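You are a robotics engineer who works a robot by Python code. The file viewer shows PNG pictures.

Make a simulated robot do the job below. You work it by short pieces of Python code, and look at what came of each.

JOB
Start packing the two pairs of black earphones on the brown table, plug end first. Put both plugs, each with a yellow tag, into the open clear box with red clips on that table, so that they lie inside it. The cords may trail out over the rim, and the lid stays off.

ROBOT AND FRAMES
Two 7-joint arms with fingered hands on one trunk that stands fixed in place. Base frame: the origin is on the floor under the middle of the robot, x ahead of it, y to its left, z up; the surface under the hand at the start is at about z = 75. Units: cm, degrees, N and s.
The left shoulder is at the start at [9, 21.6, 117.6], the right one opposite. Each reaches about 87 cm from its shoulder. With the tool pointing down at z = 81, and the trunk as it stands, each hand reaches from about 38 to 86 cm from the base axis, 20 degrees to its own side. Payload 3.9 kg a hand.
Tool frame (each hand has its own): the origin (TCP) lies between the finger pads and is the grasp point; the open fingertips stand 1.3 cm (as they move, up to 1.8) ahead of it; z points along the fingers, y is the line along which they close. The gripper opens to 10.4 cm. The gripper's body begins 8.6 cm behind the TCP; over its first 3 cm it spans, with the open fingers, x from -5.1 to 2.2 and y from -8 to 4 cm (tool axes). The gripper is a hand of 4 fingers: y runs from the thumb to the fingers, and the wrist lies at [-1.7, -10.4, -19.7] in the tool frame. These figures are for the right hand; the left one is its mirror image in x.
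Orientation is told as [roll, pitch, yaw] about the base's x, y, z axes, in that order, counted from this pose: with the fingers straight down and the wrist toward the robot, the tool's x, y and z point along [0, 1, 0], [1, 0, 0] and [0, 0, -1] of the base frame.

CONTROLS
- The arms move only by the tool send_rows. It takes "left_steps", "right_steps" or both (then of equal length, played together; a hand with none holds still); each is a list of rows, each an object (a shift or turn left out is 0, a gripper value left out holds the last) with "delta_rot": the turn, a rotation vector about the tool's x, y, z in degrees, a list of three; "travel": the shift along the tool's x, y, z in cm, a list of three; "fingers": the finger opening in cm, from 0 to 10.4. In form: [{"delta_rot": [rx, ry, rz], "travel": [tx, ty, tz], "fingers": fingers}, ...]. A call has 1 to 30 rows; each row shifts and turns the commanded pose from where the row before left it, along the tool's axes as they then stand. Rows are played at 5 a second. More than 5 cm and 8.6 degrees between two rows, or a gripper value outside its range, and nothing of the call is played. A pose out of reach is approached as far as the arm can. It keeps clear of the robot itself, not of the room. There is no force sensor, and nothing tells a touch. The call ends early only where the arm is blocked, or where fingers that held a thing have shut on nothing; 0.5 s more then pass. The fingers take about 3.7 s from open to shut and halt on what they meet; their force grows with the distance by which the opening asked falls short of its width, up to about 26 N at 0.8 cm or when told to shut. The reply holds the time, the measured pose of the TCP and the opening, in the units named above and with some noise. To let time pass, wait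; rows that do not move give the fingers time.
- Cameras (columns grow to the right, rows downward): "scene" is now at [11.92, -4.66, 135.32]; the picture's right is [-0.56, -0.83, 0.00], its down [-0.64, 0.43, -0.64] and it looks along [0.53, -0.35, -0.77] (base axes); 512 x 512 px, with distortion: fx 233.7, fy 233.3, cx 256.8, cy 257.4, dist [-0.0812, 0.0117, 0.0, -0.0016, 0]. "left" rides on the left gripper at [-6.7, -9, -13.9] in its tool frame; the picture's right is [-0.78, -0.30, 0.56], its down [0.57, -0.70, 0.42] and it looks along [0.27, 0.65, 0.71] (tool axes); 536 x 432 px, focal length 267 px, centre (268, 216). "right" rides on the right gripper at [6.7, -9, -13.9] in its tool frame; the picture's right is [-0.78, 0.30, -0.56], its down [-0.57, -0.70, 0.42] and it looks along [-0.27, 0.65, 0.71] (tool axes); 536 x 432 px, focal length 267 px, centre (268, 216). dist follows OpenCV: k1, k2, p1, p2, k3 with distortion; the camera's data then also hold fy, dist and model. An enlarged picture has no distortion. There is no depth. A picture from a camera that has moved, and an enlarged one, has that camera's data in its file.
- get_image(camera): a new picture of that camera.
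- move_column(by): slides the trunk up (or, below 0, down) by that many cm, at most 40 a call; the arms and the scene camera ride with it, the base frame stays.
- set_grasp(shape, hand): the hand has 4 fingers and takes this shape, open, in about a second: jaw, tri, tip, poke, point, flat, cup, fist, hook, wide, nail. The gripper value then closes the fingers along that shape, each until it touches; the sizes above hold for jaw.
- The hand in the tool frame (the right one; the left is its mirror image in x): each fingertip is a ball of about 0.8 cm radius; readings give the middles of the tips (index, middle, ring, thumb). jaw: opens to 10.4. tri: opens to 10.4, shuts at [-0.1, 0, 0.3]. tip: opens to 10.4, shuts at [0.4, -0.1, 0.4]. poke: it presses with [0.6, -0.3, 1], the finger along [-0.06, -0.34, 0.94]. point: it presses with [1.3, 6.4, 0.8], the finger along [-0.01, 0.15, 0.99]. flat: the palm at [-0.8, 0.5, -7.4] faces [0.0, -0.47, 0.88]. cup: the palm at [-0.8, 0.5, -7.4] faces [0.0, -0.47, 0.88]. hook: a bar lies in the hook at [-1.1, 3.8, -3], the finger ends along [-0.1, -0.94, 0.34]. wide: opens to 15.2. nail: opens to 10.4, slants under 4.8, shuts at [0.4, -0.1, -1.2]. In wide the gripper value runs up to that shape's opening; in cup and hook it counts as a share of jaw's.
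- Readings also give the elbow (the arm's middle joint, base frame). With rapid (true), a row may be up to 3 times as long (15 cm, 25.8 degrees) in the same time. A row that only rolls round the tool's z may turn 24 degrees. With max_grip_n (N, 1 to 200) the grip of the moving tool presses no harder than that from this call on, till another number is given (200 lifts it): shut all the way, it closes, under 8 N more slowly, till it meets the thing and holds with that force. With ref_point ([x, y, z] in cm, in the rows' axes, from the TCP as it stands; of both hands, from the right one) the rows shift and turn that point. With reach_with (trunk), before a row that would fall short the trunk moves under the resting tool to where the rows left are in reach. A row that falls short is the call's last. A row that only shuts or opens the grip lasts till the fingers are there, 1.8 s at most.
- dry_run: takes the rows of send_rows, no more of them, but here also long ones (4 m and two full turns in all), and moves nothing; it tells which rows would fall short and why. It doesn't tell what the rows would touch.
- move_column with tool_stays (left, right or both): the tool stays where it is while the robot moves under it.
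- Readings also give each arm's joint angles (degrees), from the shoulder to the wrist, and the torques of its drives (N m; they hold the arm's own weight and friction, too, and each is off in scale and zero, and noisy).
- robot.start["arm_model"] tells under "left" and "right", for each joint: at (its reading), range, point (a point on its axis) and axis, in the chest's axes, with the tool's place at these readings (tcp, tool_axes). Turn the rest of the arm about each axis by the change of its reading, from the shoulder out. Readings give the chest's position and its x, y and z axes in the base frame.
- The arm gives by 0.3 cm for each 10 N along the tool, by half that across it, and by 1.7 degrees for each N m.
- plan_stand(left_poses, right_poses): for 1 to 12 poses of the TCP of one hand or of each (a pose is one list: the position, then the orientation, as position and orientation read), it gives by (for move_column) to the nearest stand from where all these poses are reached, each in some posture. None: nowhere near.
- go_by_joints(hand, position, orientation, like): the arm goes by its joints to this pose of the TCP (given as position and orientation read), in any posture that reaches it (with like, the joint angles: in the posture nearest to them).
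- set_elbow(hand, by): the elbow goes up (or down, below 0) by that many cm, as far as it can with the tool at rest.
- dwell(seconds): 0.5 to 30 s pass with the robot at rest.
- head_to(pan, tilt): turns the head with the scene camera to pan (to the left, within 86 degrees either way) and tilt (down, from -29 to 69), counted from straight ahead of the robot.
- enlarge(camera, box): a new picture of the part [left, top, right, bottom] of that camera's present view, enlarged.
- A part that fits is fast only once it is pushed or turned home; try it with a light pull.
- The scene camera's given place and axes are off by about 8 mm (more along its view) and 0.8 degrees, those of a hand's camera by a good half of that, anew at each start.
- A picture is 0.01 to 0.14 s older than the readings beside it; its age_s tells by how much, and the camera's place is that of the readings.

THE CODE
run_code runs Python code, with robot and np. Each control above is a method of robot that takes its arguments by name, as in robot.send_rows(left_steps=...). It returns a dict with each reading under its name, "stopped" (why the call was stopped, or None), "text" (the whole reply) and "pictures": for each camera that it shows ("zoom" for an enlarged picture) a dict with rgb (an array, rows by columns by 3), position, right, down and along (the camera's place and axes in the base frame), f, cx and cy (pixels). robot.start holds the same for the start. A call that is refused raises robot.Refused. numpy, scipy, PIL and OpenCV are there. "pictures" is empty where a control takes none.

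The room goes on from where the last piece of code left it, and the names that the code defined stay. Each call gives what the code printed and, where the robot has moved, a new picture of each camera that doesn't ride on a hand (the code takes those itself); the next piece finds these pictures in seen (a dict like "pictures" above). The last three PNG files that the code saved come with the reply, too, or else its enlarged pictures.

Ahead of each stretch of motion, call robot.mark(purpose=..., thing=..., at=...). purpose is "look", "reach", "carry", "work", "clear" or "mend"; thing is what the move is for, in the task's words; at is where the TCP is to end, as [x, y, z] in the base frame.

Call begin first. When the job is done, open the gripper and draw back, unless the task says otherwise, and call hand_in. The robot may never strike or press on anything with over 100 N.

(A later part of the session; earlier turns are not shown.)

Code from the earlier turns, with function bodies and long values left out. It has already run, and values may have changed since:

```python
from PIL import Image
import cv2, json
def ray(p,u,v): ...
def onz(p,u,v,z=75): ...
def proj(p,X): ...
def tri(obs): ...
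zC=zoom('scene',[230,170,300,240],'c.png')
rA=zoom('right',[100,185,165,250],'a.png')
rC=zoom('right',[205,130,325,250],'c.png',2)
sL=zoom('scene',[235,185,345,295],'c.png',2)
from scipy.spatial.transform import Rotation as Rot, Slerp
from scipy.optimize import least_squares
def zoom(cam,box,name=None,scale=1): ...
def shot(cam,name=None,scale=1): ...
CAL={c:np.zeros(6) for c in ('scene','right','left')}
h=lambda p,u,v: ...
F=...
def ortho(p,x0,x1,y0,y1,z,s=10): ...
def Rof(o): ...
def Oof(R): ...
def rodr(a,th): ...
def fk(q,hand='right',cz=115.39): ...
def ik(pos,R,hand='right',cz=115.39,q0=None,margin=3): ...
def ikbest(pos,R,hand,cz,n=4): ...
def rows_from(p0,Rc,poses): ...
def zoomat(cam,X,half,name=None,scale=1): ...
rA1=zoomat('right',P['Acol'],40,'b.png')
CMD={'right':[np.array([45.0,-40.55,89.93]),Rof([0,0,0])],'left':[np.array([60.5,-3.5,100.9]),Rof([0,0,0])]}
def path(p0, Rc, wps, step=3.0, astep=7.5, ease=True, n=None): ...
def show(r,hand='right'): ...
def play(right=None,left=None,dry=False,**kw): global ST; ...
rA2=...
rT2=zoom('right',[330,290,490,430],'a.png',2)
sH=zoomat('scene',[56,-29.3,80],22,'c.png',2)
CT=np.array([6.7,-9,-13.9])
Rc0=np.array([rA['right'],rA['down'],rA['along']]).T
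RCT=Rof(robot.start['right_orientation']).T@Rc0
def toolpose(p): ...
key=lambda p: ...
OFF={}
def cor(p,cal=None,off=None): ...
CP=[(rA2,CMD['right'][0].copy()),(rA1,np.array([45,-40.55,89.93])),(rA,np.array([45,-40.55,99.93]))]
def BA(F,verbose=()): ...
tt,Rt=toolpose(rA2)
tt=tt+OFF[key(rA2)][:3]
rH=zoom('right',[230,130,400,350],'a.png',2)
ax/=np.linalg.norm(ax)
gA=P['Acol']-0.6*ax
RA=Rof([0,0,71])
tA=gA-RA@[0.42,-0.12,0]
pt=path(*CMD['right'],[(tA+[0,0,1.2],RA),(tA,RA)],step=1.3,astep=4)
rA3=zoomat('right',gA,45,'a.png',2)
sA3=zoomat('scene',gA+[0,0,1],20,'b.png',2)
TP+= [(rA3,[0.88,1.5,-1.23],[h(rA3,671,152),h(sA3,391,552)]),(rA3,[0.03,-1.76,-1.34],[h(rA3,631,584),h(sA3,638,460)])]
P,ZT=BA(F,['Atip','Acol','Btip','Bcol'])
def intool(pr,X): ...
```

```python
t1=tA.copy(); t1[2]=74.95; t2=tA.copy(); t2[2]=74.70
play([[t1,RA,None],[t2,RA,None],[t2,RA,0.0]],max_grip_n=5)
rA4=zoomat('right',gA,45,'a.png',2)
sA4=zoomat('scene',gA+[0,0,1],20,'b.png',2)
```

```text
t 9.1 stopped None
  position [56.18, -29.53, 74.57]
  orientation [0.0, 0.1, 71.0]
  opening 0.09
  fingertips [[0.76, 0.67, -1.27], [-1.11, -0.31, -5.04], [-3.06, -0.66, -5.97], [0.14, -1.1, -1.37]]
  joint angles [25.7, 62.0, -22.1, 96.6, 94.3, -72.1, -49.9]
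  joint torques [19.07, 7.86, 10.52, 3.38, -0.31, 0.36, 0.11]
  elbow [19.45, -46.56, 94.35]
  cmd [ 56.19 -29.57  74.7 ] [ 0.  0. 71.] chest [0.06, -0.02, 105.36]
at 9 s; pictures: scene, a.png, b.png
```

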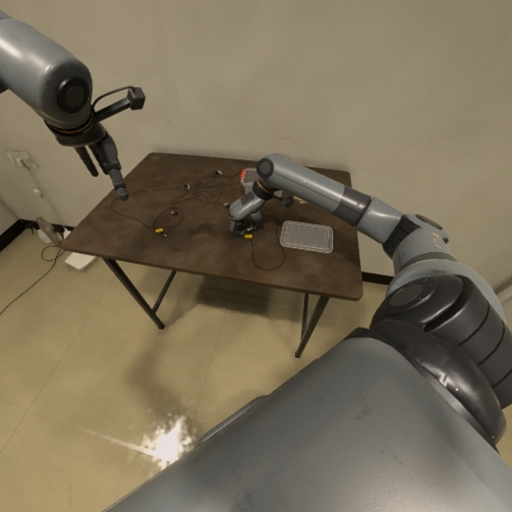

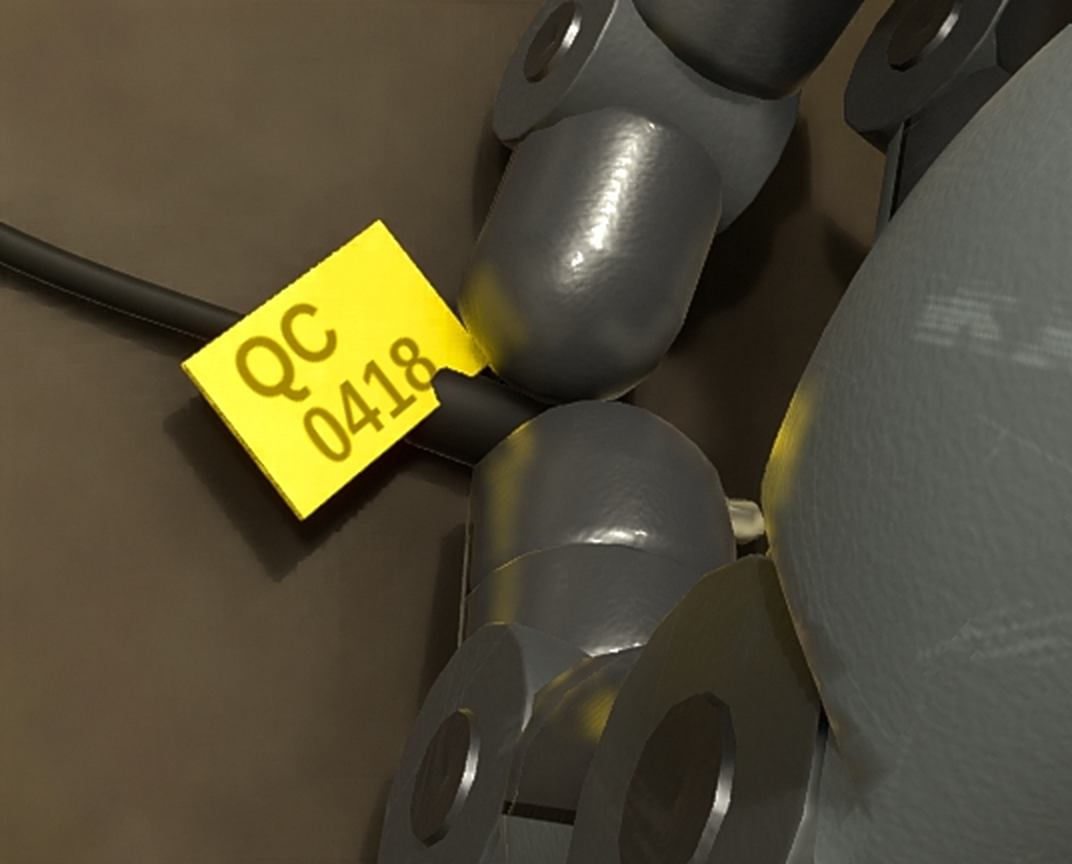

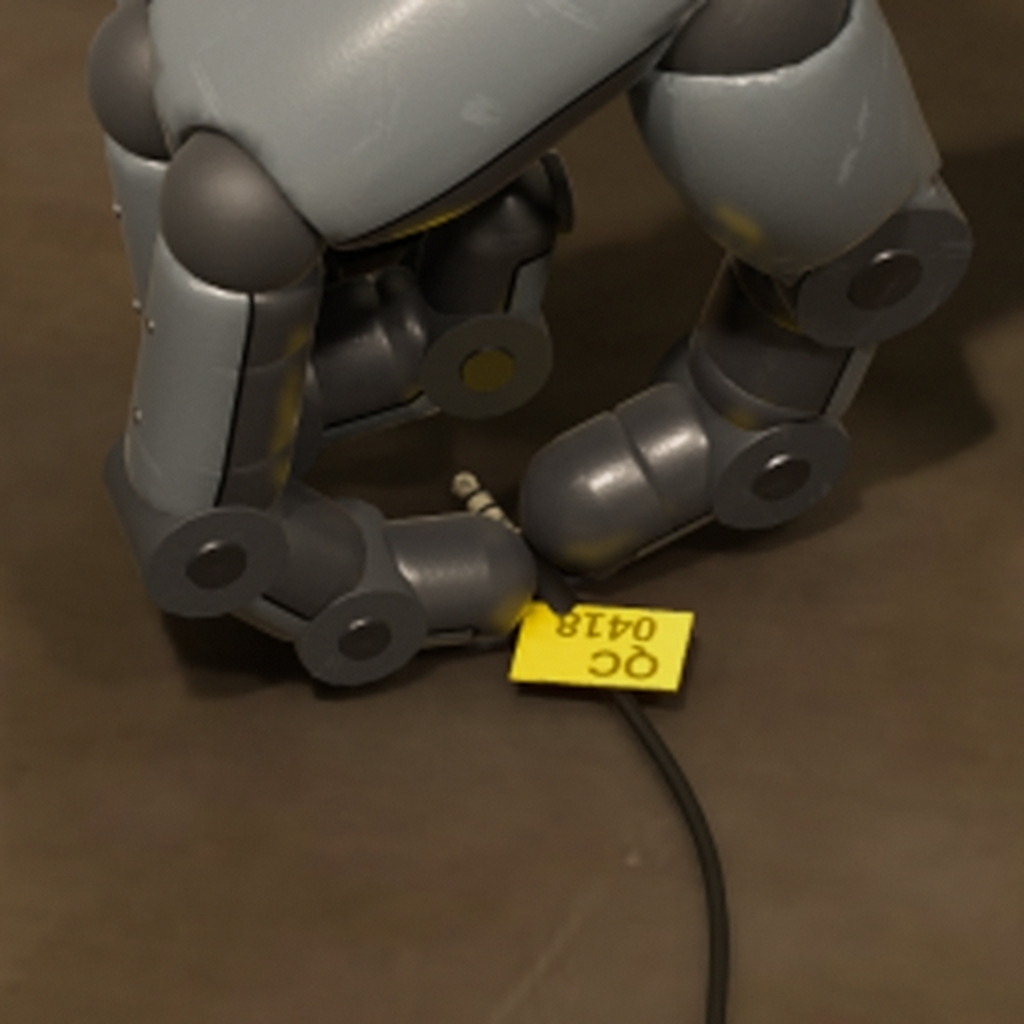

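```python
robot.mark(purpose='carry',thing='the nearer plug with a yellow tag',at=[71.5,-47.3,77.5])
b=CMD['right'][0].copy()
pt=[[b+d,RA,None] for d in np.array([[0,0,.8],[0,0,1.6],[0,0,2.4],[0,0,3.6],[0.2,-0.2,5.4],[0.6,-0.6,7.4],[1.2,-1.2,9.0],[1.7,-1.7,9.8]])]
play(pt)
r5=shot('right','a.png',2)
sA5=zoom('scene',[215,155,345,285],'b.png',2)
```

```text
t 11.2 stopped None
  position [57.83, -31.4, 84.56]
  orientation [0.0, 0.1, 71.0]
  opening 0.09
  fingertips [[0.76, 0.67, -1.27], [-1.14, -0.3, -5.46], [-2.99, -0.56, -6.25], [0.14, -1.1, -1.37]]
  joint angles [34.5, 66.0, -18.4, 94.0, 100.4, -81.3, -47.0]
  joint torques [19.95, 9.21, 11.17, 2.65, -0.22, 0.38, 0.06]
  elbow [21.71, -46.8, 98.14]
  cmd [ 57.89 -31.27  84.5 ] [ 0.  0. 71.] chest [-0.01, -0.03, 105.45]
at 11 s; pictures: scene, a.png, b.png
```

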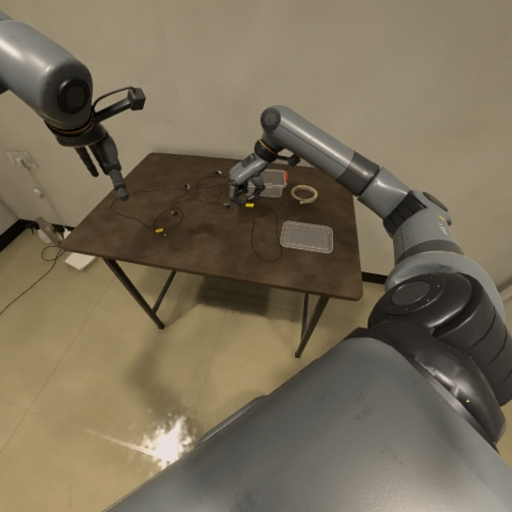

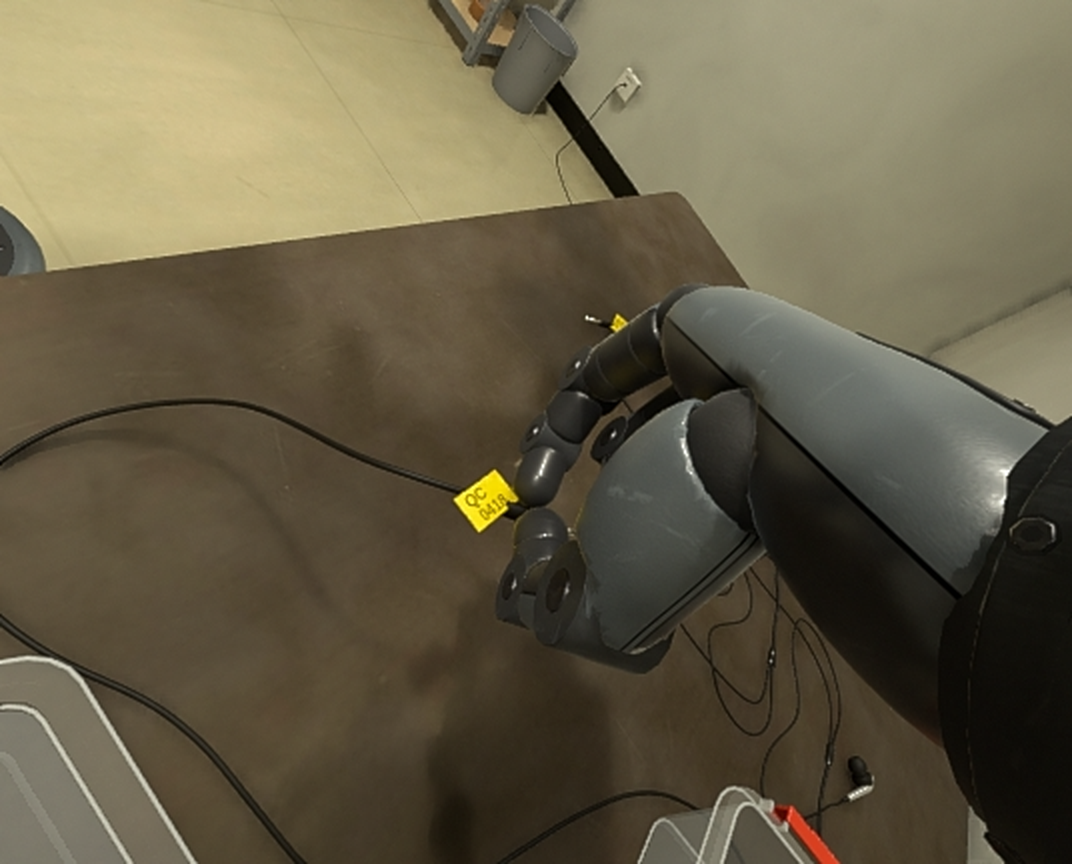

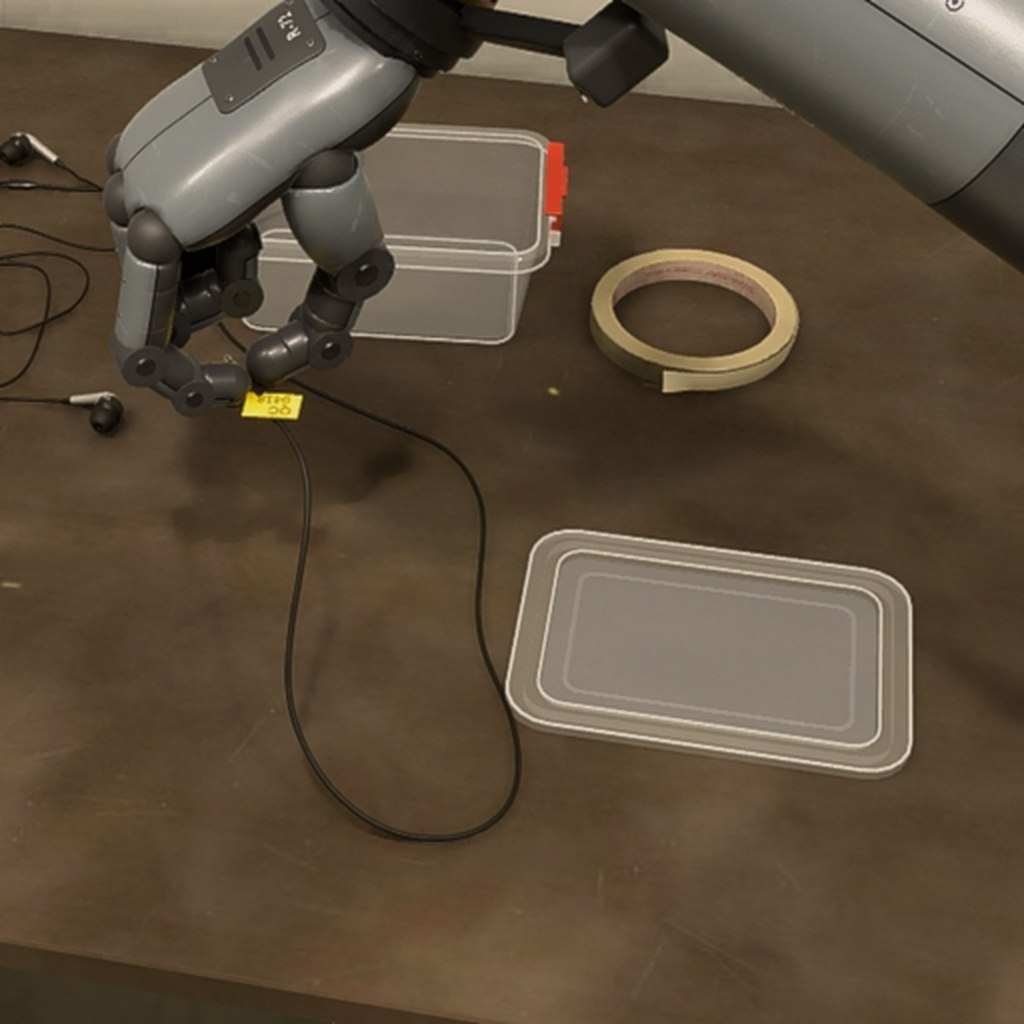

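```python
from scipy.interpolate import splprep,splev
def dens(pts,n=200):
    pts=np.array(pts,float); tck,u=splprep(pts.T,s=0,k=min(3,len(pts)-1)); return np.array(splev(np.linspace(0,1,n),tck)).T
cs=dens([(281,422),(297,448),(307,490),(306,530),(297,590),(289,650),(289,700),(303,750),(335,795),(380,828),(440,839)])/2
cr=np.array([(458,491),(420,478),(380,464),(340,447),(300,426),(260,410),(210,402),(150,405),(100,413),(50,431),(2,462)])/2
qs,qr=cor(sA5),cor(r5)
for u,v in cr:
    res=[tri([(qr,u,v),(qs,*c)]) for c in cs]; e=np.array([x[1][0] for x in res]); i=e.argmin(); print(res[i][0],e[i],i,(e<0.05).sum())
# box outline
for z,pts in ((81.6,[(106,250),(110,215),(116,185),(150,163),(250,167),(350,174),(378,200),(377,240),(345,285),(250,280),(150,273)]),(75.3,[(124,328),(134,262),(160,249),(330,258),(359,272),(355,340),(335,352),(150,342)])):
    print(z,[tuple(onz(cor(zC),u,v,z)[:2].round(1).tolist()) for u,v in pts])
rB5=zoom('right',[310,372,430,432],'a.png',2)
Image.fromarray(ortho(zC,60,84,-60,-36,81.6,35)).save('b.png')
Image.fromarray(ortho(rC,60,84,-60,-36,81.6,35)).save('c.png')
```

```text
[ 54.98 -31.28  85.28] 0.0 1 2
[ 53.8  -31.11  85.06] 0.0 12 3
[ 52.7  -30.76  84.53] 0.01 25 3
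[ 51.65 -30.07  83.51] 0.01 43 4
[ 50.53 -28.93  81.94] 0.01 68 6
[ 49.31 -27.71  79.96] 0.01 97 4
[ 47.66 -26.98  78.03] 0.01 126 3
[ 45.85 -27.16  76.77] 0.02 150 2
[ 44.47 -27.72  76.08] 0.0 168 3
[ 43.34 -28.68  75.58] 0.0 185 1
[ 42.64 -29.96  75.22] 0.12 199 0
81.6 [(72.6, -39.5), (75.0, -41.2), (77.0, -42.9), (77.6, -45.5), (74.3, -49.8), (70.8, -53.9), (68.1, -53.7), (65.4, -51.6), (63.5, -48.0), (66.5, -44.2), (69.8, -40.3)]
75.3 [(73.3, -40.8), (77.8, -44.3), (78.0, -46.2), (71.8, -53.9), (69.9, -54.5), (65.4, -50.7), (65.2, -49.2), (71.5, -41.3)]
at 11 s; pictures: a.png, b.png, c.png
```

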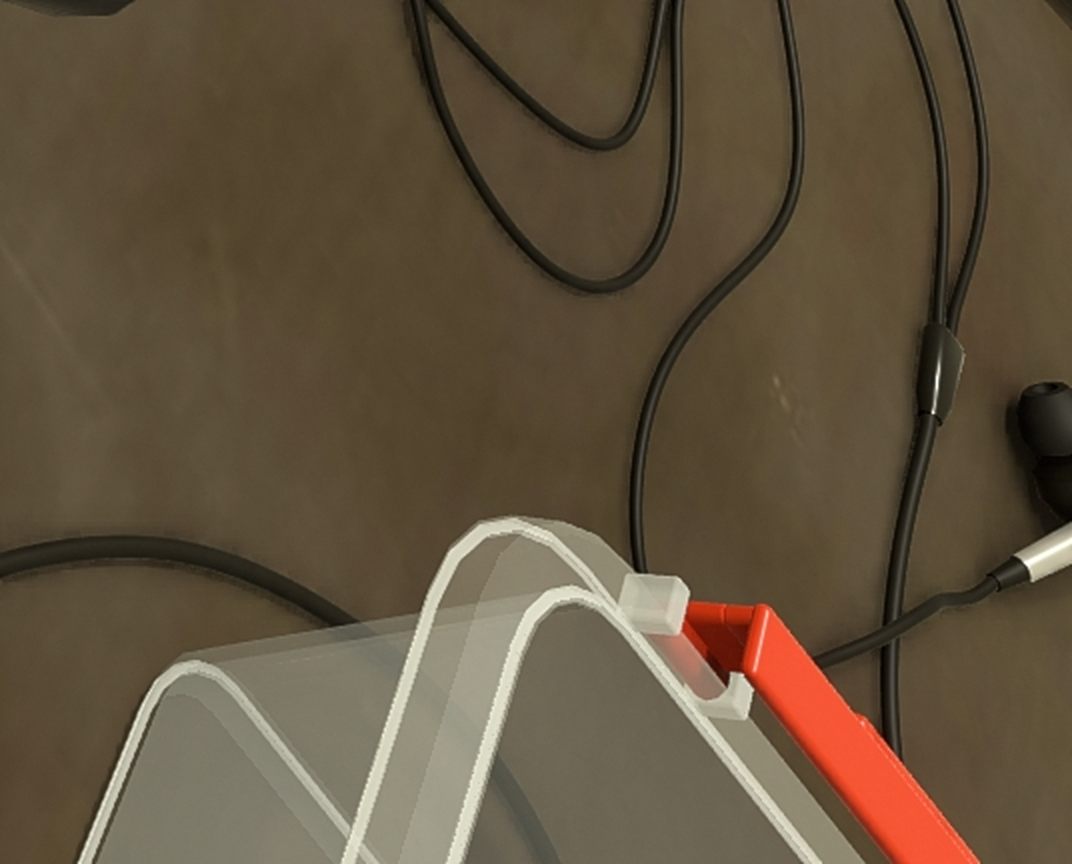

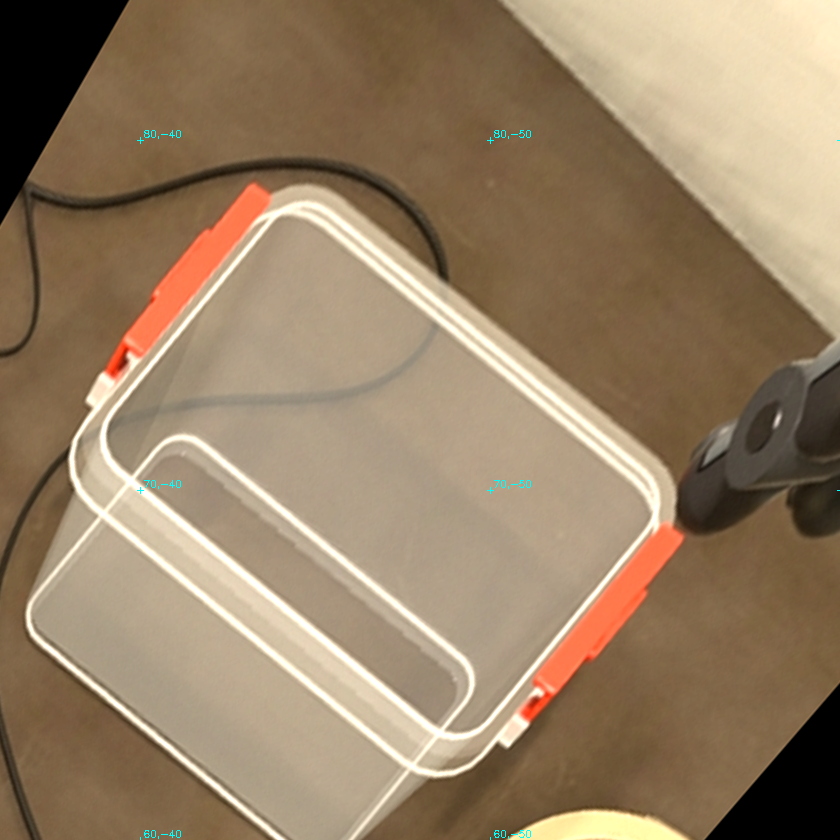

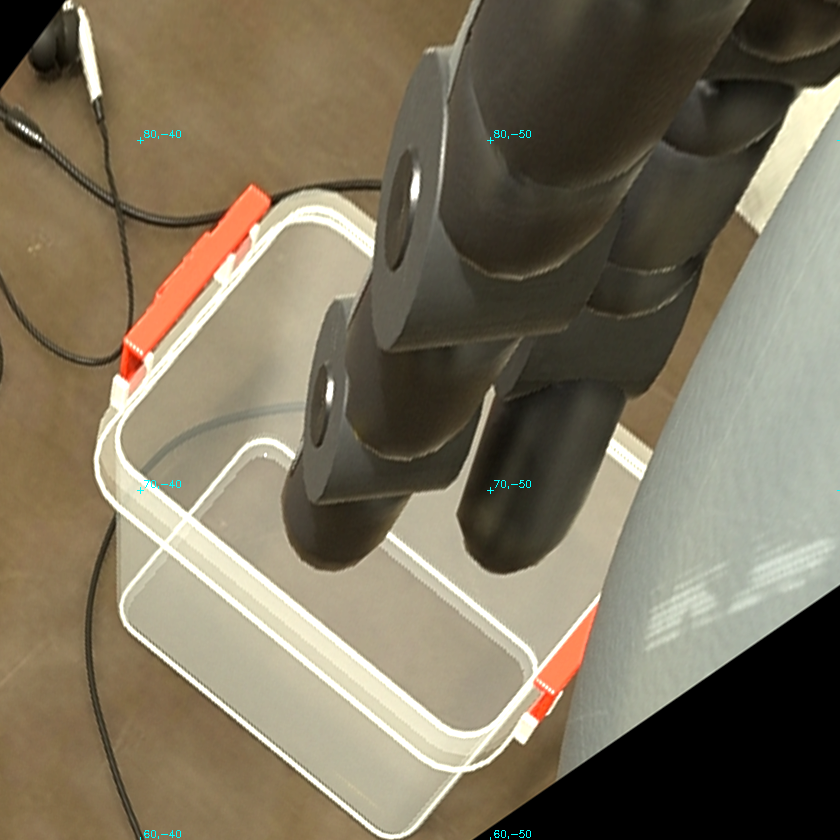

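```python
def sdrr(q,a,b,r):
    d=np.abs(q)-np.stack([a-r+0*q[...,0],b-r+0*q[...,0]],-1)
    return np.linalg.norm(np.maximum(d,0),axis=-1)+np.minimum(d.max(-1),0)-r
def from_ortho(p,pts):
    return [(p,*proj(cor(p),[84-v/35,-36-u/35,81.6])) for u,v in pts]
rim=from_ortho(zC,[(103,435),(125,477),(200,539),(300,621),(400,704),(455,736),(500,707),(580,609),(640,538),(658,503),(630,463),(520,372),(400,271),(300,203),(250,241),(180,323),(130,385)])
rim+=from_ortho(rC,[(118,437),(140,474),(200,524),(300,608),(400,693),(465,735),(510,707),(150,381),(200,318),(250,250),(305,208),(350,228)])
rim+=[h(rB5,*uv) for uv in [(457,855),(490,745),(520,650),(570,594),(640,645),(740,757),(810,850)]]
rim+=[h(sA5,*uv) for uv in [(420,131),(500,135),(542,160),(541,210),(520,251),(450,249),(400,246)]]
bot=from_ortho(zC,[(29,617),(100,687),(200,770),(180,437),(250,487),(350,570),(430,636),(473,685),(420,758),(100,518)])+from_ortho(rC,[(122,608),(200,687),(300,771),(395,837),(262,439),(450,576),(200,503),(470,762)])
bot+=[h(rB5,*uv) for uv in [(85,858),(130,745),(190,666),(280,748),(340,820)]]
def bres(x):
    cx,cy,th,a,b,r,zr,a2,b2,r2_,zb=x; c,s=np.cos(np.radians(th)),np.sin(np.radians(th)); M=np.array([[c,s],[-s,c]])
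    o=[]
    for obs,z,A,B,Rr_ in ((rim,zr,a,b,r),(bot,zb,a2,b2,r2_)):
        q=np.array([M@(onz(cor(p),u,v,z)[:2]-[cx,cy]) for p,u,v in obs]); o.append(sdrr(q,A,B,Rr_))
    return np.concatenate(o)
s=least_squares(bres,[71.5,-47.5,50,7,4.5,1.5,81,6.5,4,1,75.3]); print(s.x,np.abs(s.fun).max(),s.fun.std()); BX=s.x
# hand joints as shut on the plug
rH5=zoom('right',[230,130,400,350],'a.png',2)
sH5=zoomat('scene',CMD['right'][0]+[0,-1,5],32,'b.png',2)
```

```text
[ 71.47 -47.49  50.17   7.14   4.79   1.31  80.77   6.35   4.02   1.01
  75.52] 0.20538731348415773 0.061913868356647375
at 11 s; pictures: a.png, b.png
```

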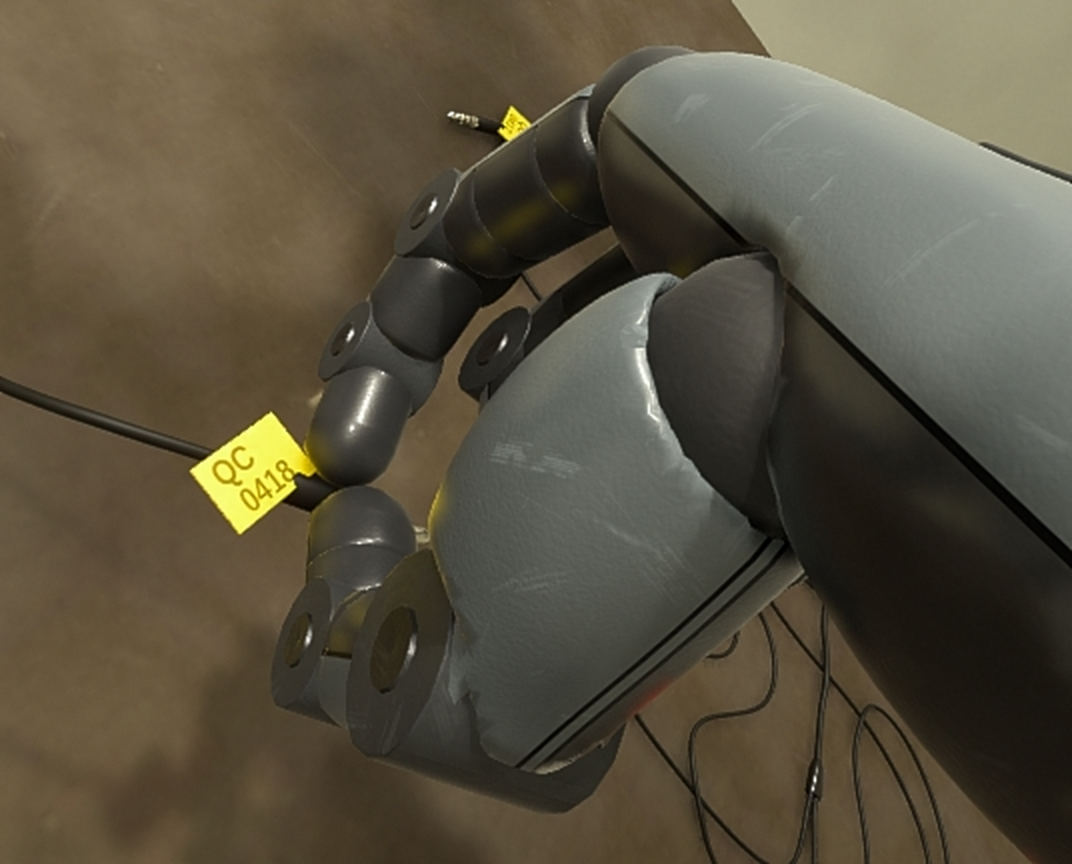

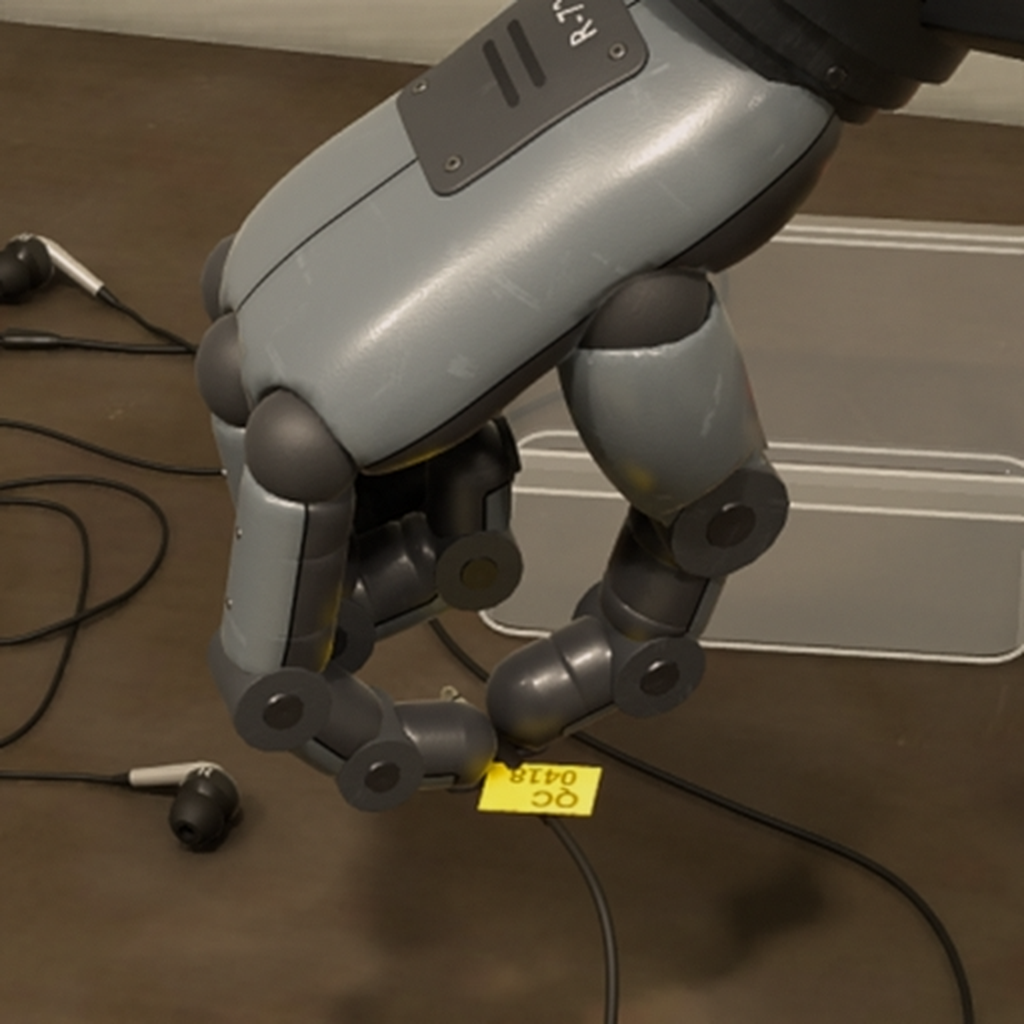

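```python
for n,a,b_ in [('iDIP',(344,340),(382,775)),('iPIP',(425,211),(283,710)),('tIP',(299,640),(659,676)),('tMP',(393,648),(732,521)),('mPIP',(492,348),(327,640)),('iMCP',(670,125),(303,445)),('tCMC',(790,400),(650,340)),('tag1',(271,412),(478,810)),('tag2',(191,472),(591,815)),('tag3',(240,534),(602,767))]:
    print(n,intool(rH5,tri([(cor(rH5),a[0]/2,a[1]/2),(cor(sH5),b_[0]/2,b_[1]/2)])[0]))
def chain(js):
    o=[]
    for a,b_ in zip(js[:-1],js[1:]): o+=[np.array(a)+(np.array(b_)-np.array(a))*t for t in np.linspace(0,1,5)]
    return o
HS=np.array(chain([(.76,.67,-1.27,.9),(.85,2.25,-1.45,1.05),(1.05,3.9,-3.4,1.15),(1.2,3.2,-7.4,1.25)])+chain([(.88,1.5,-1.23,.9),(.95,3.0,-1.5,1.05),(1.1,4.45,-3.6,1.15),(1.2,3.2,-7.4,1.25)])
 +chain([(.14,-1.1,-1.37,.95),(-.2,-3.2,-1.8,1.2),(0,-4.2,-5,1.45),(.2,-3.4,-9.5,1.8)])+chain([(.03,-1.76,-1.34,.95),(-.3,-3.8,-1.8,1.2),(-.05,-4.5,-5.1,1.45),(.2,-3.4,-9.5,1.8)])
 +chain([(-1.1,-.3,-4.6,.85),(-1.1,.6,-3.5,1.0),(-1.1,3.3,-3.1,1.15),(-1.1,3.4,-7.3,1.25)])+chain([(-3,-.6,-5.4,.85),(-3.1,.3,-4,1.0),(-3.35,2.9,-3.5,1.15),(-3.5,3.1,-7.6,1.25),(-3.3,-2,-13,1.8)]))
cB=np.array([BX[0],BX[1],0]); uB=np.array([np.cos(np.radians(BX[2])),np.sin(np.radians(BX[2])),0]); vB=np.array([-uB[1],uB[0],0])  # u: to left end, v: to near side
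def boxd(X):
    q=np.stack([(X-cB)@uB,(X-cB)@vB],-1); z=X[...,2]; f=np.clip((z-75.4)/5.4,0,1)
    d=np.abs(sdrr(q,6.35+f*.79,4.02+f*.77,1.2))
    return np.minimum(np.hypot(d,np.maximum(z-80.9,0))-0.1,z-75.4)
def clear(pos,R): return (boxd(pos+HS[:,:3]@R.T)-HS[:,3]).min()
def bpos(u,v,z): return cB+u*uB+v*vB+[0,0,z]
for yaw in (40,30,20,10,0,-10):
  for z in (76,77,78):
    R=Rof([0,0,yaw]); best=max((clear(bpos(u,v,z),R),u,v) for u in np.arange(-3,3.1,.25) for v in np.arange(-2,2.1,.25))
    q,e=ik(bpos(best[1],best[2],z),R,'right',105.4,[52,52,-26,47,76,-62,-29])
    print(yaw,z,np.round(best,2),q.round(),round(e,2))
```

```text
iDIP [ 1.64  2.03 -1.41]
iPIP [ 1.94  3.7  -3.34]
tIP [ 0.63 -3.25 -1.74]
tMP [ 1.08 -4.41 -5.03]
mPIP [-0.28  2.49 -2.95]
iMCP [ 0.99  2.85 -7.78]
tCMC [ 0.94 -2.87 -9.21]
tag1 [ 2.06  0.45 -0.65]
tag2 [ 2.85 -1.4  -0.75]
tag3 [ 1.77 -1.89 -0.88]
40 76 [0.93 0.   1.5 ] [ 65.  46. -32.  21.  91. -70. -65.] 0.1
40 77 [1.17 0.   1.5 ] [ 63.  46. -26.  24.  85. -72. -62.] 0.0
40 78 [1.3 0.  1.5] [ 61.  48. -24.  29.  84. -73. -60.] 0.0
30 76 [ 0.46 -0.5   1.25] [ 51.  51. -24.  44.  81. -65. -43.] 0.0
30 77 [ 0.6  -0.5   1.25] [ 51.  52. -24.  46.  81. -66. -42.] 0.0
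30 78 [ 0.74 -0.5   1.25] [ 51.  53. -24.  47.  81. -67. -41.] 0.0
20 76 [0. 1. 1.] [ 47.  52. -26.  52.  75. -60. -26.] 0.0
20 77 [0.14 1.   1.  ] [ 48.  53. -26.  53.  75. -61. -26.] 0.0
20 78 [0.31 1.   1.  ] [ 48.  53. -26.  54.  75. -62. -25.] 0.0
10 76 [-0.36  0.5   0.75] [ 43.  53. -26.  59.  67. -57. -11.] 0.0
10 77 [-0.18 -2.    0.75] [ 41.  57. -24.  62.  69. -58. -11.] 0.0
10 78 [ 0.01 -2.    0.75] [ 41.  57. -24.  63.  69. -59. -11.] 0.0
0 76 [-0.66  2.    0.5 ] [ 43.  51. -27.  61.  56. -57.   5.] 0.0
0 77 [-0.38 -2.75  0.5 ] [ 37.  57. -23.  66.  60. -58.   3.] 0.0
0 78 [-0.15 -2.    0.5 ] [ 39.  57. -23.  67.  60. -59.   4.] 0.0
-10 76 [-0.83  2.75  0.  ] [ 44.  48. -27.  60.  46. -58.  19.] 0.0
-10 77 [-0.56 -2.75  0.25] [ 36.  54. -21.  68.  50. -59.  17.] 0.0
-10 78 [-0.26  1.25  0.25] [ 42.  51. -25.  65.  47. -60.  19.] 0.0
at 11 s; pictures: none, as the robot has not moved
```

```python
import time
def resamp(Pts,ds=1.0):
    D=dens(Pts,1500); s=np.r_[0,np.cumsum(np.linalg.norm(np.diff(D,axis=0),axis=1))]
    t=np.arange(0,s[-1],ds); return np.stack([np.interp(t,s,D[:,i]) for i in range(3)],1)
pa=[(88,616),(101,641),(116,664),(135,698),(153,740),(158,800),(162,875),(190,932),(250,963),(320,967),(390,935),(427,875),(415,795),(380,715),(363,630),(371,530),(350,462),(300,423),(220,388),(140,345),(90,295),(72,240)]
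XA=resamp([onz(cor(sL),u/2,v/2,75.3) for u,v in pa]); XA[:,2]=75.35
def wall(X):
    q=np.stack([(X-cB)@uB,(X-cB)@vB],-1); z=X[:,2]; f=np.clip((z-75.4)/5.4,0,1)
    d=np.abs(q)-np.stack([5.15+f*.79,2.82+f*.77],-1); m=np.maximum(d,0); L=np.linalg.norm(m,axis=1)
    sd=L-1.2; n2=m/np.maximum(L,1e-9)[:,None]*np.sign(q); dz=np.maximum(z-80.7,0)
    dist=np.hypot(sd,dz)+1e-9
    n=(n2[:,:1]*uB+n2[:,1:]*vB)*(sd/dist)[:,None]; n[:,2]=dz/dist
    return dist,n
def simcord(X,traj,Lg=3.5,mu=0.5,mp=5,hold=None,dt=0.02,relT=25,V=None):
    # traj: list of (duration,pos,R) poses of the TCP; the first 4 nodes are the plug
    X=X.copy(); N=len(X); V=np.zeros_like(X); m=np.ones(N); m[:4]=mp
    kb=np.full(N-2,Lg**3); kb[:2]=300
    W=np.zeros((3*(N-1),N))
    for i in range(N-1):
        for j in range(3): W[3*i+j,i]=1-j/3; W[3*i+j,i+1]=j/3
    A1=np.zeros((N,3)); A2=np.zeros((len(W),3)); Xe=X[-2:].copy(); out=[]
    def step(fix):
        nonlocal A1,A2,V,X
        Fo=np.zeros_like(X); Fo[:,2]-=m
        e=np.diff(X,axis=0); l=np.sqrt((e*e).sum(1))[:,None]; f=900*(l-1)*e/l; Fo[:-1]+=f; Fo[1:]-=f
        c=kb[:,None]*(e[1:]-e[:-1]); Fo[:-2]-=c; Fo[1:-1]+=2*c; Fo[2:]-=c
        fn=np.maximum(75.35-X[:,2],0)*400; Fo[:,2]+=fn
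        A1+=V*dt; A1[:,2]=0; a=np.sqrt((A1*A1).sum(1))*100+1e-9; A1*=np.minimum(1,mu*fn/a)[:,None]; Fo-=100*A1
        d,n=wall(W@X); fn=np.maximum(0.4-d,0)*400
        A2+=(W@V)*dt; A2-=n*(A2*n).sum(1)[:,None]; a=np.sqrt((A2*A2).sum(1))*100+1e-9; A2*=np.minimum(1,0.6*mu*fn/a)[:,None]
        Fo+=W.T@(fn[:,None]*n-100*A2)
        V+=dt*(Fo/m[:,None]-0.25*V); X+=dt*V; X[-2:]=Xe; V[-2:]=0
        if fix is not None: X[:4]=fix; V[:4]=0
    H0=X[:4].copy()
    for T,pos,R in traj:
        H1=pos+hold@R.T; n=int(T/dt)
        for k in range(n): step(H0+(H1-H0)*(k+1)/n)
        H0=H1
    out.append(X.copy())
    for k in range(int(relT/dt)): step(None)
    out.append(X.copy()); return out
dplug=np.array([0.965,-0.26,0]); holdA=np.array([[0.43,-0.2,-0.6]+dplug*s for s in (-1.7,-0.7,0.3,1.3)])
g0=np.array([56.19,-29.57,74.7])
t0=time.time()
for Lg in (2.5,3.5,4.5):
    o=simcord(XA,[(3,g0,RA),(30,g0+[0,0,5],RA),(30,CMD['right'][0],RA),(15,CMD['right'][0],RA)],Lg=Lg,hold=holdA,relT=0)[0]
    print(Lg,o[4:26:2].round(1).tolist())
print(time.time()-t0,len(XA))
```

```text
2.5 [[55.4, -31.1, 84.4], [54.5, -31.0, 82.6], [53.8, -30.8, 80.7], [52.8, -30.6, 78.9], [51.6, -30.3, 77.4], [50.1, -29.9, 76.1], [48.3, -29.5, 75.5], [46.3, -29.2, 75.3], [44.3, -29.3, 75.3], [42.5, -30.2, 75.3], [41.5, -31.9, 75.3]]
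3.5 [[55.3, -31.1, 84.6], [54.1, -30.8, 83.0], [53.2, -30.5, 81.2], [52.2, -30.1, 79.5], [51.1, -29.7, 77.9], [49.6, -29.2, 76.6], [47.9, -28.8, 75.7], [45.9, -28.6, 75.4], [43.9, -28.9, 75.3], [42.3, -30.0, 75.3], [41.5, -31.8, 75.3]]
4.5 [[55.2, -31.1, 84.7], [53.8, -30.7, 83.4], [52.7, -30.2, 81.7], [51.7, -29.6, 80.1], [50.5, -29.0, 78.6], [49.2, -28.4, 77.2], [47.5, -28.1, 76.2], [45.6, -28.0, 75.6], [43.7, -28.6, 75.4], [42.2, -29.9, 75.3], [41.6, -31.7, 75.3]]
2.145923137664795 65
at 11 s; pictures: none, as the robot has not moved
```

```python
for Lg in (5.5,6.5,7.5):
  for mu in (0.4,0.9):
    o=simcord(XA,[(3,g0,RA),(30,g0+[0,0,5],RA),(30,CMD['right'][0],RA),(15,CMD['right'][0],RA)],Lg=Lg,mu=mu,hold=holdA,relT=0,dt=0.015)[0]
    print(Lg,mu,o[4:26:2].round(1).tolist())
# for each orientation and height: the position that leaves most room from the plug to the near / left rim
def Rl(yaw,ty=0,tx=0): return Rof([0,0,yaw])@Rot.from_euler('YX',[ty,tx],degrees=True).as_matrix()
print('x axis with ty=20',Rl(0,20)[:,0],'y axis with tx=20',Rl(0,0,20)[:,1])
U,V_=np.meshgrid(np.arange(-6,6.1,.25),np.arange(-4,4.1,.25)); U=U.ravel();V_=V_.ravel()
def feas(R,z,c=0.5):
    pos=cB+U[:,None]*uB+V_[:,None]*vB+[0,0,z]
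    S=np.r_[HS,np.c_[holdA,np.full(4,.2)]]
    cl=(boxd(pos[:,None,:]+(S[:,:3]@R.T)[None])-S[:,3]).min(1)
    return pos,cl
for z in (76.5,77.5,78.5,79.5):
  L=[]
  for yaw in (-50,-40,-30,-20,-10,0,10,20,30,40,50):
    best=None
    for ty in (-45,-30,-15,0,15,30):
      for tx in (-15,0,15,30):
        R=Rl(yaw,ty,tx); pos,cl=feas(R,z); ok=cl>0.5
        if not ok.any(): continue
        sc=np.where(ok,np.hypot(U-3,V_-4.8),-1); i=sc.argmax()
        if best is None or sc[i]>best[0]: best=(round(sc[i],1),yaw,ty,tx,U[i],V_[i])
    if best: print(z,np.array(best))
```

```text
5.5 0.4 [[55.2, -31.1, 84.8], [53.6, -30.6, 83.7], [52.3, -30.0, 82.3], [51.1, -29.4, 80.8], [49.8, -28.8, 79.3], [48.4, -28.4, 78.0], [46.8, -28.2, 76.8], [45.0, -28.5, 76.0], [43.3, -29.3, 75.5], [41.9, -30.7, 75.3], [41.2, -32.5, 75.3]]
5.5 0.9 [[55.2, -31.1, 84.8], [53.6, -30.6, 83.7], [52.2, -29.9, 82.4], [51.0, -29.3, 80.9], [49.7, -28.6, 79.5], [48.3, -28.1, 78.2], [46.7, -27.8, 77.0], [44.9, -27.9, 76.2], [43.2, -28.7, 75.6], [41.8, -30.1, 75.4], [41.3, -31.9, 75.3]]
6.5 0.4 [[55.2, -31.1, 84.9], [53.4, -30.6, 84.0], [51.9, -30.1, 82.8], [50.5, -29.5, 81.5], [49.1, -29.0, 80.2], [47.6, -28.7, 78.9], [46.0, -28.7, 77.7], [44.3, -29.1, 76.7], [42.8, -30.0, 75.9], [41.5, -31.5, 75.5], [40.9, -33.3, 75.3]]
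6.5 0.9 [[55.2, -31.1, 84.9], [53.4, -30.5, 84.1], [51.9, -29.8, 82.9], [50.5, -29.1, 81.6], [49.2, -28.4, 80.3], [47.7, -27.9, 79.1], [46.1, -27.7, 77.9], [44.5, -27.9, 76.8], [42.9, -28.8, 76.0], [41.7, -30.3, 75.5], [41.2, -32.2, 75.4]]
7.5 0.4 [[55.2, -31.1, 84.9], [53.3, -30.7, 84.3], [51.6, -30.2, 83.3], [50.0, -29.8, 82.1], [48.5, -29.4, 80.9], [46.9, -29.2, 79.7], [45.3, -29.3, 78.5], [43.7, -29.9, 77.4], [42.3, -30.9, 76.5], [41.3, -32.4, 75.9], [40.8, -34.3, 75.5]]
7.5 0.9 [[55.2, -31.1, 85.0], [53.3, -30.5, 84.3], [51.7, -29.8, 83.4], [50.2, -29.1, 82.3], [48.7, -28.4, 81.2], [47.1, -27.9, 80.0], [45.5, -27.7, 78.8], [44.0, -28.1, 77.7], [42.5, -28.9, 76.7], [41.5, -30.4, 75.9], [41.1, -32.3, 75.5]]
x axis with ty=20 [0.   0.94 0.34] y axis with tx=20 [ 0.94  0.   -0.34]
76.5 [ 5.6  30.    0.   15.   -1.75  1.75]
76.5 [  7.3   40.   -30.     0.    -1.    -1.25]
76.5 [  7.4   50.   -30.     0.    -0.5   -1.75]
77.5 [  8.3  20.  -30.  -15.   -1.   -2.5]
77.5 [  8.2   30.   -30.   -15.    -0.25  -2.75]
77.5 [  8.9   40.   -45.     0.    -1.25  -3.  ]
77.5 [  8.8   50.   -45.     0.    -0.5   -3.25]
78.5 [  8.6    0.   -15.   -15.    -2.25  -2.  ]
78.5 [  9.1   10.   -30.   -15.    -2.    -2.75]
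78.5 [  9.2   20.   -45.   -15.    -1.5   -3.25]
78.5 [  9.5   30.   -45.     0.    -2.    -3.25]
78.5 [  9.4   40.   -45.    15.    -2.25  -3.  ]
78.5 [  9.5   50.   -45.    15.    -2.    -3.25]
79.5 [  8.9  -10.   -15.   -15.    -3.    -1.75]
79.5 [  9.6    0.   -30.    30.    -5.75   0.75]
79.5 [  9.5   10.   -45.    30.    -5.25   0.  ]
79.5 [  9.5   20.   -45.    30.    -4.75  -0.75]
79.5 [  9.5   30.   -45.     0.    -2.    -3.25]
79.5 [  9.7   40.   -45.    15.    -2.5   -3.25]
79.5 [  9.8   50.   -45.    30.    -3.25  -2.75]
at 11 s; pictures: none, as the robot has not moved
```

```python
for z in (78.5,79,79.5,80):
  for yaw in (-50,-40,-30,-20,-10,0,10):
    best=None
    for ty in (-45,-30,-15,0,15):
      for tx in (-20,-10,0,10,20,30):
        R=Rl(yaw,ty,tx); pos,cl=feas(R,z); ok=(cl>0.4)&(U>-5.3)&(V_>-3.3)
        if not ok.any(): continue
        sc=np.where(ok,np.hypot(U-6.5,V_-4),-1); i=sc.argmax()
        if best is None or sc[i]>best[0]: best=(round(sc[i],1),yaw,ty,tx,U[i],V_[i])
    if best: print(z,np.array(best))
def uvz(X): return np.stack([(X-cB)@uB,(X-cB)@vB,X[...,2]],-1)
def summ(X):
    q=uvz(X); ins=sdrr(q[:,:2],7.14,4.79,1.2)<0; k=int(np.argmin(ins)); return f"in {k} cross {q[k].round(1)} tip {q[0].round(1)} tag {q[4].round(1)}"
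def test(X0,p0_,traj,hold,pars=((2.5,.5),(5,.5),(5,1.0),(10,.5))):
    tr=[];p=p0_
    for pos,R in traj: tr.append((max(12,2.5*np.linalg.norm(pos-p)),pos,R)); p=pos
    tr.append((10,pos,R)); outs=[]
    for mp,mu in pars:
        o=simcord(X0,tr,Lg=5.5,mu=mu,mp=mp,hold=hold,dt=0.018,relT=40); outs.append(o)
        print('  ',mp,mu,'held',summ(o[0])[:30],'| free',summ(o[1]))
    return outs
XA1=simcord(XA,[(3,g0,RA),(30,g0+[0,0,5],RA),(30,CMD['right'][0],RA),(15,CMD['right'][0],RA)],Lg=5.5,mu=.7,hold=holdA,relT=0,dt=0.015)[0]
print('now',uvz(CMD['right'][0]))
T={'direct':[(bpos(0,5,85),Rl(40,-10,-5)),(bpos(-1,-2.5,84),Rl(20,-30,-15)),(bpos(-1,-2.5,77.5),Rl(20,-30,-15))],
'long':[(bpos(8,9,85),Rl(30)),(bpos(4,2,84.5),Rl(-10)),(bpos(-4,0,83),Rl(-35,-10)),(bpos(-4,0,80),Rl(-35,-10))],
'diag':[(bpos(8,9,85),Rl(30)),(bpos(4,3,84.5),Rl(0)),(bpos(-2.25,-2,83),Rl(-5,-15,-15)),(bpos(-2.25,-2,78.5),Rl(0,-15,-15))],
'diag direct':[(bpos(1,9,85),Rl(35)),(bpos(-2.25,-2,83.5),Rl(0,-15,-15)),(bpos(-2.25,-2,78.5),Rl(0,-15,-15))]}
for n,t in T.items(): print(n); test(XA1,CMD['right'][0],t,holdA)
```

```text
78.5 [ 10.6    0.   -15.   -20.    -2.    -2.25]
78.5 [ 10.9   10.   -30.   -10.    -2.25  -2.5 ]
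79 [ 11.1  -10.   -15.   -10.    -3.25  -1.25]
79 [ 11.6    0.   -30.    20.    -4.5    0.25]
79 [ 12.2  10.  -45.   30.   -5.    0. ]
79.5 [ 11.2 -20.  -15.   30.   -4.5   2. ]
79.5 [ 12.1  -10.   -15.    20.    -5.25   1.  ]
79.5 [ 12.2   0.  -30.   20.   -5.    0. ]
79.5 [ 12.5   10.   -45.    30.    -5.25  -0.25]
80 [ 13.1  -50.    15.   -20.    -5.    -2.25]
80 [ 13. -40.   0. -20.  -5.  -2.]
80 [ 12.4  -30.     0.   -20.    -4.25  -2.25]
80 [ 12.3  -20.   -15.    10.    -5.25   0.25]
80 [ 12.3  -10.   -30.    10.    -5.    -0.25]
80 [ 12.5    0.   -45.    20.    -5.25  -0.25]
80 [ 12.7   10.   -30.    20.    -5.25  -0.75]
now [ 3.76 20.82 84.5 ]
direct
   2.5 0.5 held in 11 cross [ 0.1  5.6 81.2] t | free in 10 cross [ 0.   4.9 81. ] tip [-1.3 -3.  75.3] tag [-0.9 -0.1 78.1]
   5 0.5 held in 11 cross [ 0.1  5.6 81.2] t | free in 11 cross [ 0.3  5.7 81. ] tip [-1.3 -3.3 75.3] tag [-0.8 -0.2 77.8]
   5 1.0 held in 11 cross [-0.3  5.7 81.2] t | free in 11 cross [-0.1  5.7 81. ] tip [-1.3 -3.3 75.3] tag [-1.  -0.1 77.8]
   10 0.5 held in 11 cross [ 0.1  5.6 81.2] t | free in 11 cross [ 0.3  5.2 81.1] tip [-1.4 -3.6 75.3] tag [-0.8 -0.1 76.9]
long
   2.5 0.5 held in 9 cross [ 1.2  5.3 81. ] ti | free in 9 cross [ 0.4  5.7 81.1] tip [-2.  -0.2 75.3] tag [-1.2  1.8 78.7]
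   5 0.5 held in 9 cross [ 1.2  5.3 81. ] ti | free in 9 cross [ 0.3  5.4 81.1] tip [-3.  -0.2 75.3] tag [-1.6  1.9 78.5]
   5 1.0 held in 9 cross [ 0.9  5.5 81. ] ti | free in 9 cross [ 0.3  5.7 81.1] tip [-2.4 -0.2 75.3] tag [-1.3  1.9 78.6]
   10 0.5 held in 9 cross [ 1.2  5.3 81. ] ti | free in 10 cross [ 1.1  5.6 81.1] tip [-3.8 -0.3 75.3] tag [-1.4  1.6 77.8]
diag
   2.5 0.5 held in 10 cross [ 1.2  5.6 81.1] t | free in 9 cross [ 0.5  4.8 81. ] tip [-1.4 -1.6 75.3] tag [-0.7  0.9 78.4]
   5 0.5 held in 10 cross [ 1.2  5.6 81.1] t | free in 10 cross [ 1.   5.6 81.1] tip [-1.6 -1.8 75.3] tag [-0.6  0.8 78.1]
   5 1.0 held in 10 cross [ 1.   5.7 81. ] t | free in 9 cross [ 0.7  4.8 81. ] tip [-1.4 -1.7 75.3] tag [-0.5  1.  78.2]
   10 0.5 held in 10 cross [ 1.2  5.6 81.1] t | free in 10 cross [ 1.3  4.9 81.1] tip [-2.2 -1.8 75.3] tag [-0.1  0.8 77.3]
diag direct
   2.5 0.5 held in 10 cross [ 0.4  5.7 81. ] t | free in 9 cross [-0.2  4.9 81. ] tip [-1.7 -1.7 75.3] tag [-1.2  0.8 78.4]
   5 0.5 held in 10 cross [ 0.4  5.7 81. ] t | free in 10 cross [ 0.2  5.6 81.1] tip [-1.8 -2.  75.3] tag [-1.1  0.7 78.1]
   5 1.0 held in 9 cross [-0.1  4.9 81. ] ti | free in 9 cross [-0.3  4.8 81. ] tip [-1.8 -1.8 75.3] tag [-1.2  0.9 78.2]
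   10 0.5 held in 10 cross [ 0.4  5.7 81. ] t | free in 10 cross [ 0.6  5.5 81.1] tip [-2.1 -1.8 75.3] tag [-0.9  1.1 77.7]
at 11 s; pictures: none, as the robot has not moved
```

```python
import os; print(os.cpu_count())
def draw(sets,name):
    im=np.full((700,700,3),255,np.uint8); s=11
    f=lambda X:np.stack([(-5-X[:,1])*s,(98-X[:,0])*s],1).astype(np.int32)
    cv2.polylines(im,[f(np.array([bpos(a*7.14,b*4.79,0) for a,b in((1,1),(1,-1),(-1,-1),(-1,1))]))],True,(0,0,0),1)
    for X,c in zip(sets,[(255,0,0),(0,150,0),(0,0,255),(200,0,200),(0,170,170),(150,150,0)]): cv2.polylines(im,[f(X)],False,c,1,cv2.LINE_AA)
    Image.fromarray(im).save(name)
Rf=Rl(-40,0,-20); Rg=Rl(0,-15,-20); Rh=Rl(-50,15,-20)
T={'wide':[(bpos(12,8,85),Rl(25)),(bpos(13,0,85),Rl(-10)),(bpos(7,-2,83),Rl(-40,0,-10)),(bpos(-5,-2,82),Rf),(bpos(-5,-2,80),Rf)],
'wide2':[(bpos(10,6,85),Rl(25)),(bpos(10,-5,85),Rl(-20)),(bpos(4,-3,82.5),Rl(-45,0,-10)),(bpos(-5,-2,81),Rf),(bpos(-5,-2,80),Rf)],
'low':[(bpos(8,9,85),Rl(20)),(bpos(7,-1,83),Rl(-30,0,-10)),(bpos(2,-2,80.5),Rf),(bpos(-5,-2,80),Rf)],
'wide-deep':[(bpos(12,8,85),Rl(25)),(bpos(13,0,85),Rl(-5)),(bpos(7,-2,83),Rl(-15,-10,-10)),(bpos(0,-2,80.5),Rl(-15,-15,-20)),(bpos(-2,-2.25,78.5),Rg)],
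'high':[(bpos(5,5,95),Rl(20)),(bpos(2,-2,98),Rl(-20)),(bpos(-5,-2,84),Rf),(bpos(-5,-2,80),Rf)]}
O=[]
for n,t in T.items(): print(n); O.append(test(XA1,CMD['right'][0],t,holdA,pars=((3,.5),(6,.9)))[1][1])
draw(O,'a.png')
```

```text
2
wide
   3 0.5 held in 13 cross [ 4.3  4.9 81. ] t | free in 13 cross [ 4.   4.8 81.1] tip [-4.7 -2.5 75.3] tag [-1.5 -0.6 76.8]
   6 0.9 held in 13 cross [ 4.3  4.8 81. ] t | free in 14 cross [ 4.4  5.6 81. ] tip [-4.8 -2.  75.3] tag [-1.3 -0.3 76. ]
wide2
   3 0.5 held in 15 cross [ 6.8  4.7 81. ] t | free in 15 cross [ 6.4  4.8 81. ] tip [-4.4 -2.  75.3] tag [-0.6 -1.  75.7]
   6 0.9 held in 15 cross [ 7.1  4.3 81. ] t | free in 16 cross [ 7.   5.4 81. ] tip [-4.2 -1.7 75.3] tag [-0.3 -1.1 75.6]
low
   3 0.5 held in 13 cross [ 4.   5.3 80.9] t | free in 13 cross [ 3.7  5.6 80.9] tip [-4.3 -2.4 75.3] tag [-1.4 -0.3 77.2]
   6 0.9 held in 13 cross [ 4.   5.3 80.9] t | free in 13 cross [ 3.9  5.3 81.1] tip [-4.2 -1.9 75.3] tag [-0.8 -0.2 76.4]
wide-deep
   3 0.5 held in 12 cross [ 4.8  5.4 81. ] t | free in 12 cross [ 4.7  5.6 80.9] tip [-1.6 -2.4 75.3] tag [ 0.6 -0.1 77.6]
   6 0.9 held in 12 cross [ 5.2  5.2 81.1] t | free in 12 cross [ 5.1  5.3 81.1] tip [-1.9 -1.8 75.3] tag [ 1.2  0.1 77. ]
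high
   3 0.5 held in 15 cross [ 7.6  3.1 80.9] t | free in 16 cross [ 7.3  4.4 81.1] tip [-4.4 -2.  75.3] tag [-0.4 -1.5 75.6]
   6 0.9 held in 15 cross [ 7.4  3.3 81. ] t | free in 16 cross [ 7.   4.3 81.1] tip [-4.6 -1.7 75.3] tag [-0.6 -1.4 75.5]
at 11 s; pictures: a.png
```

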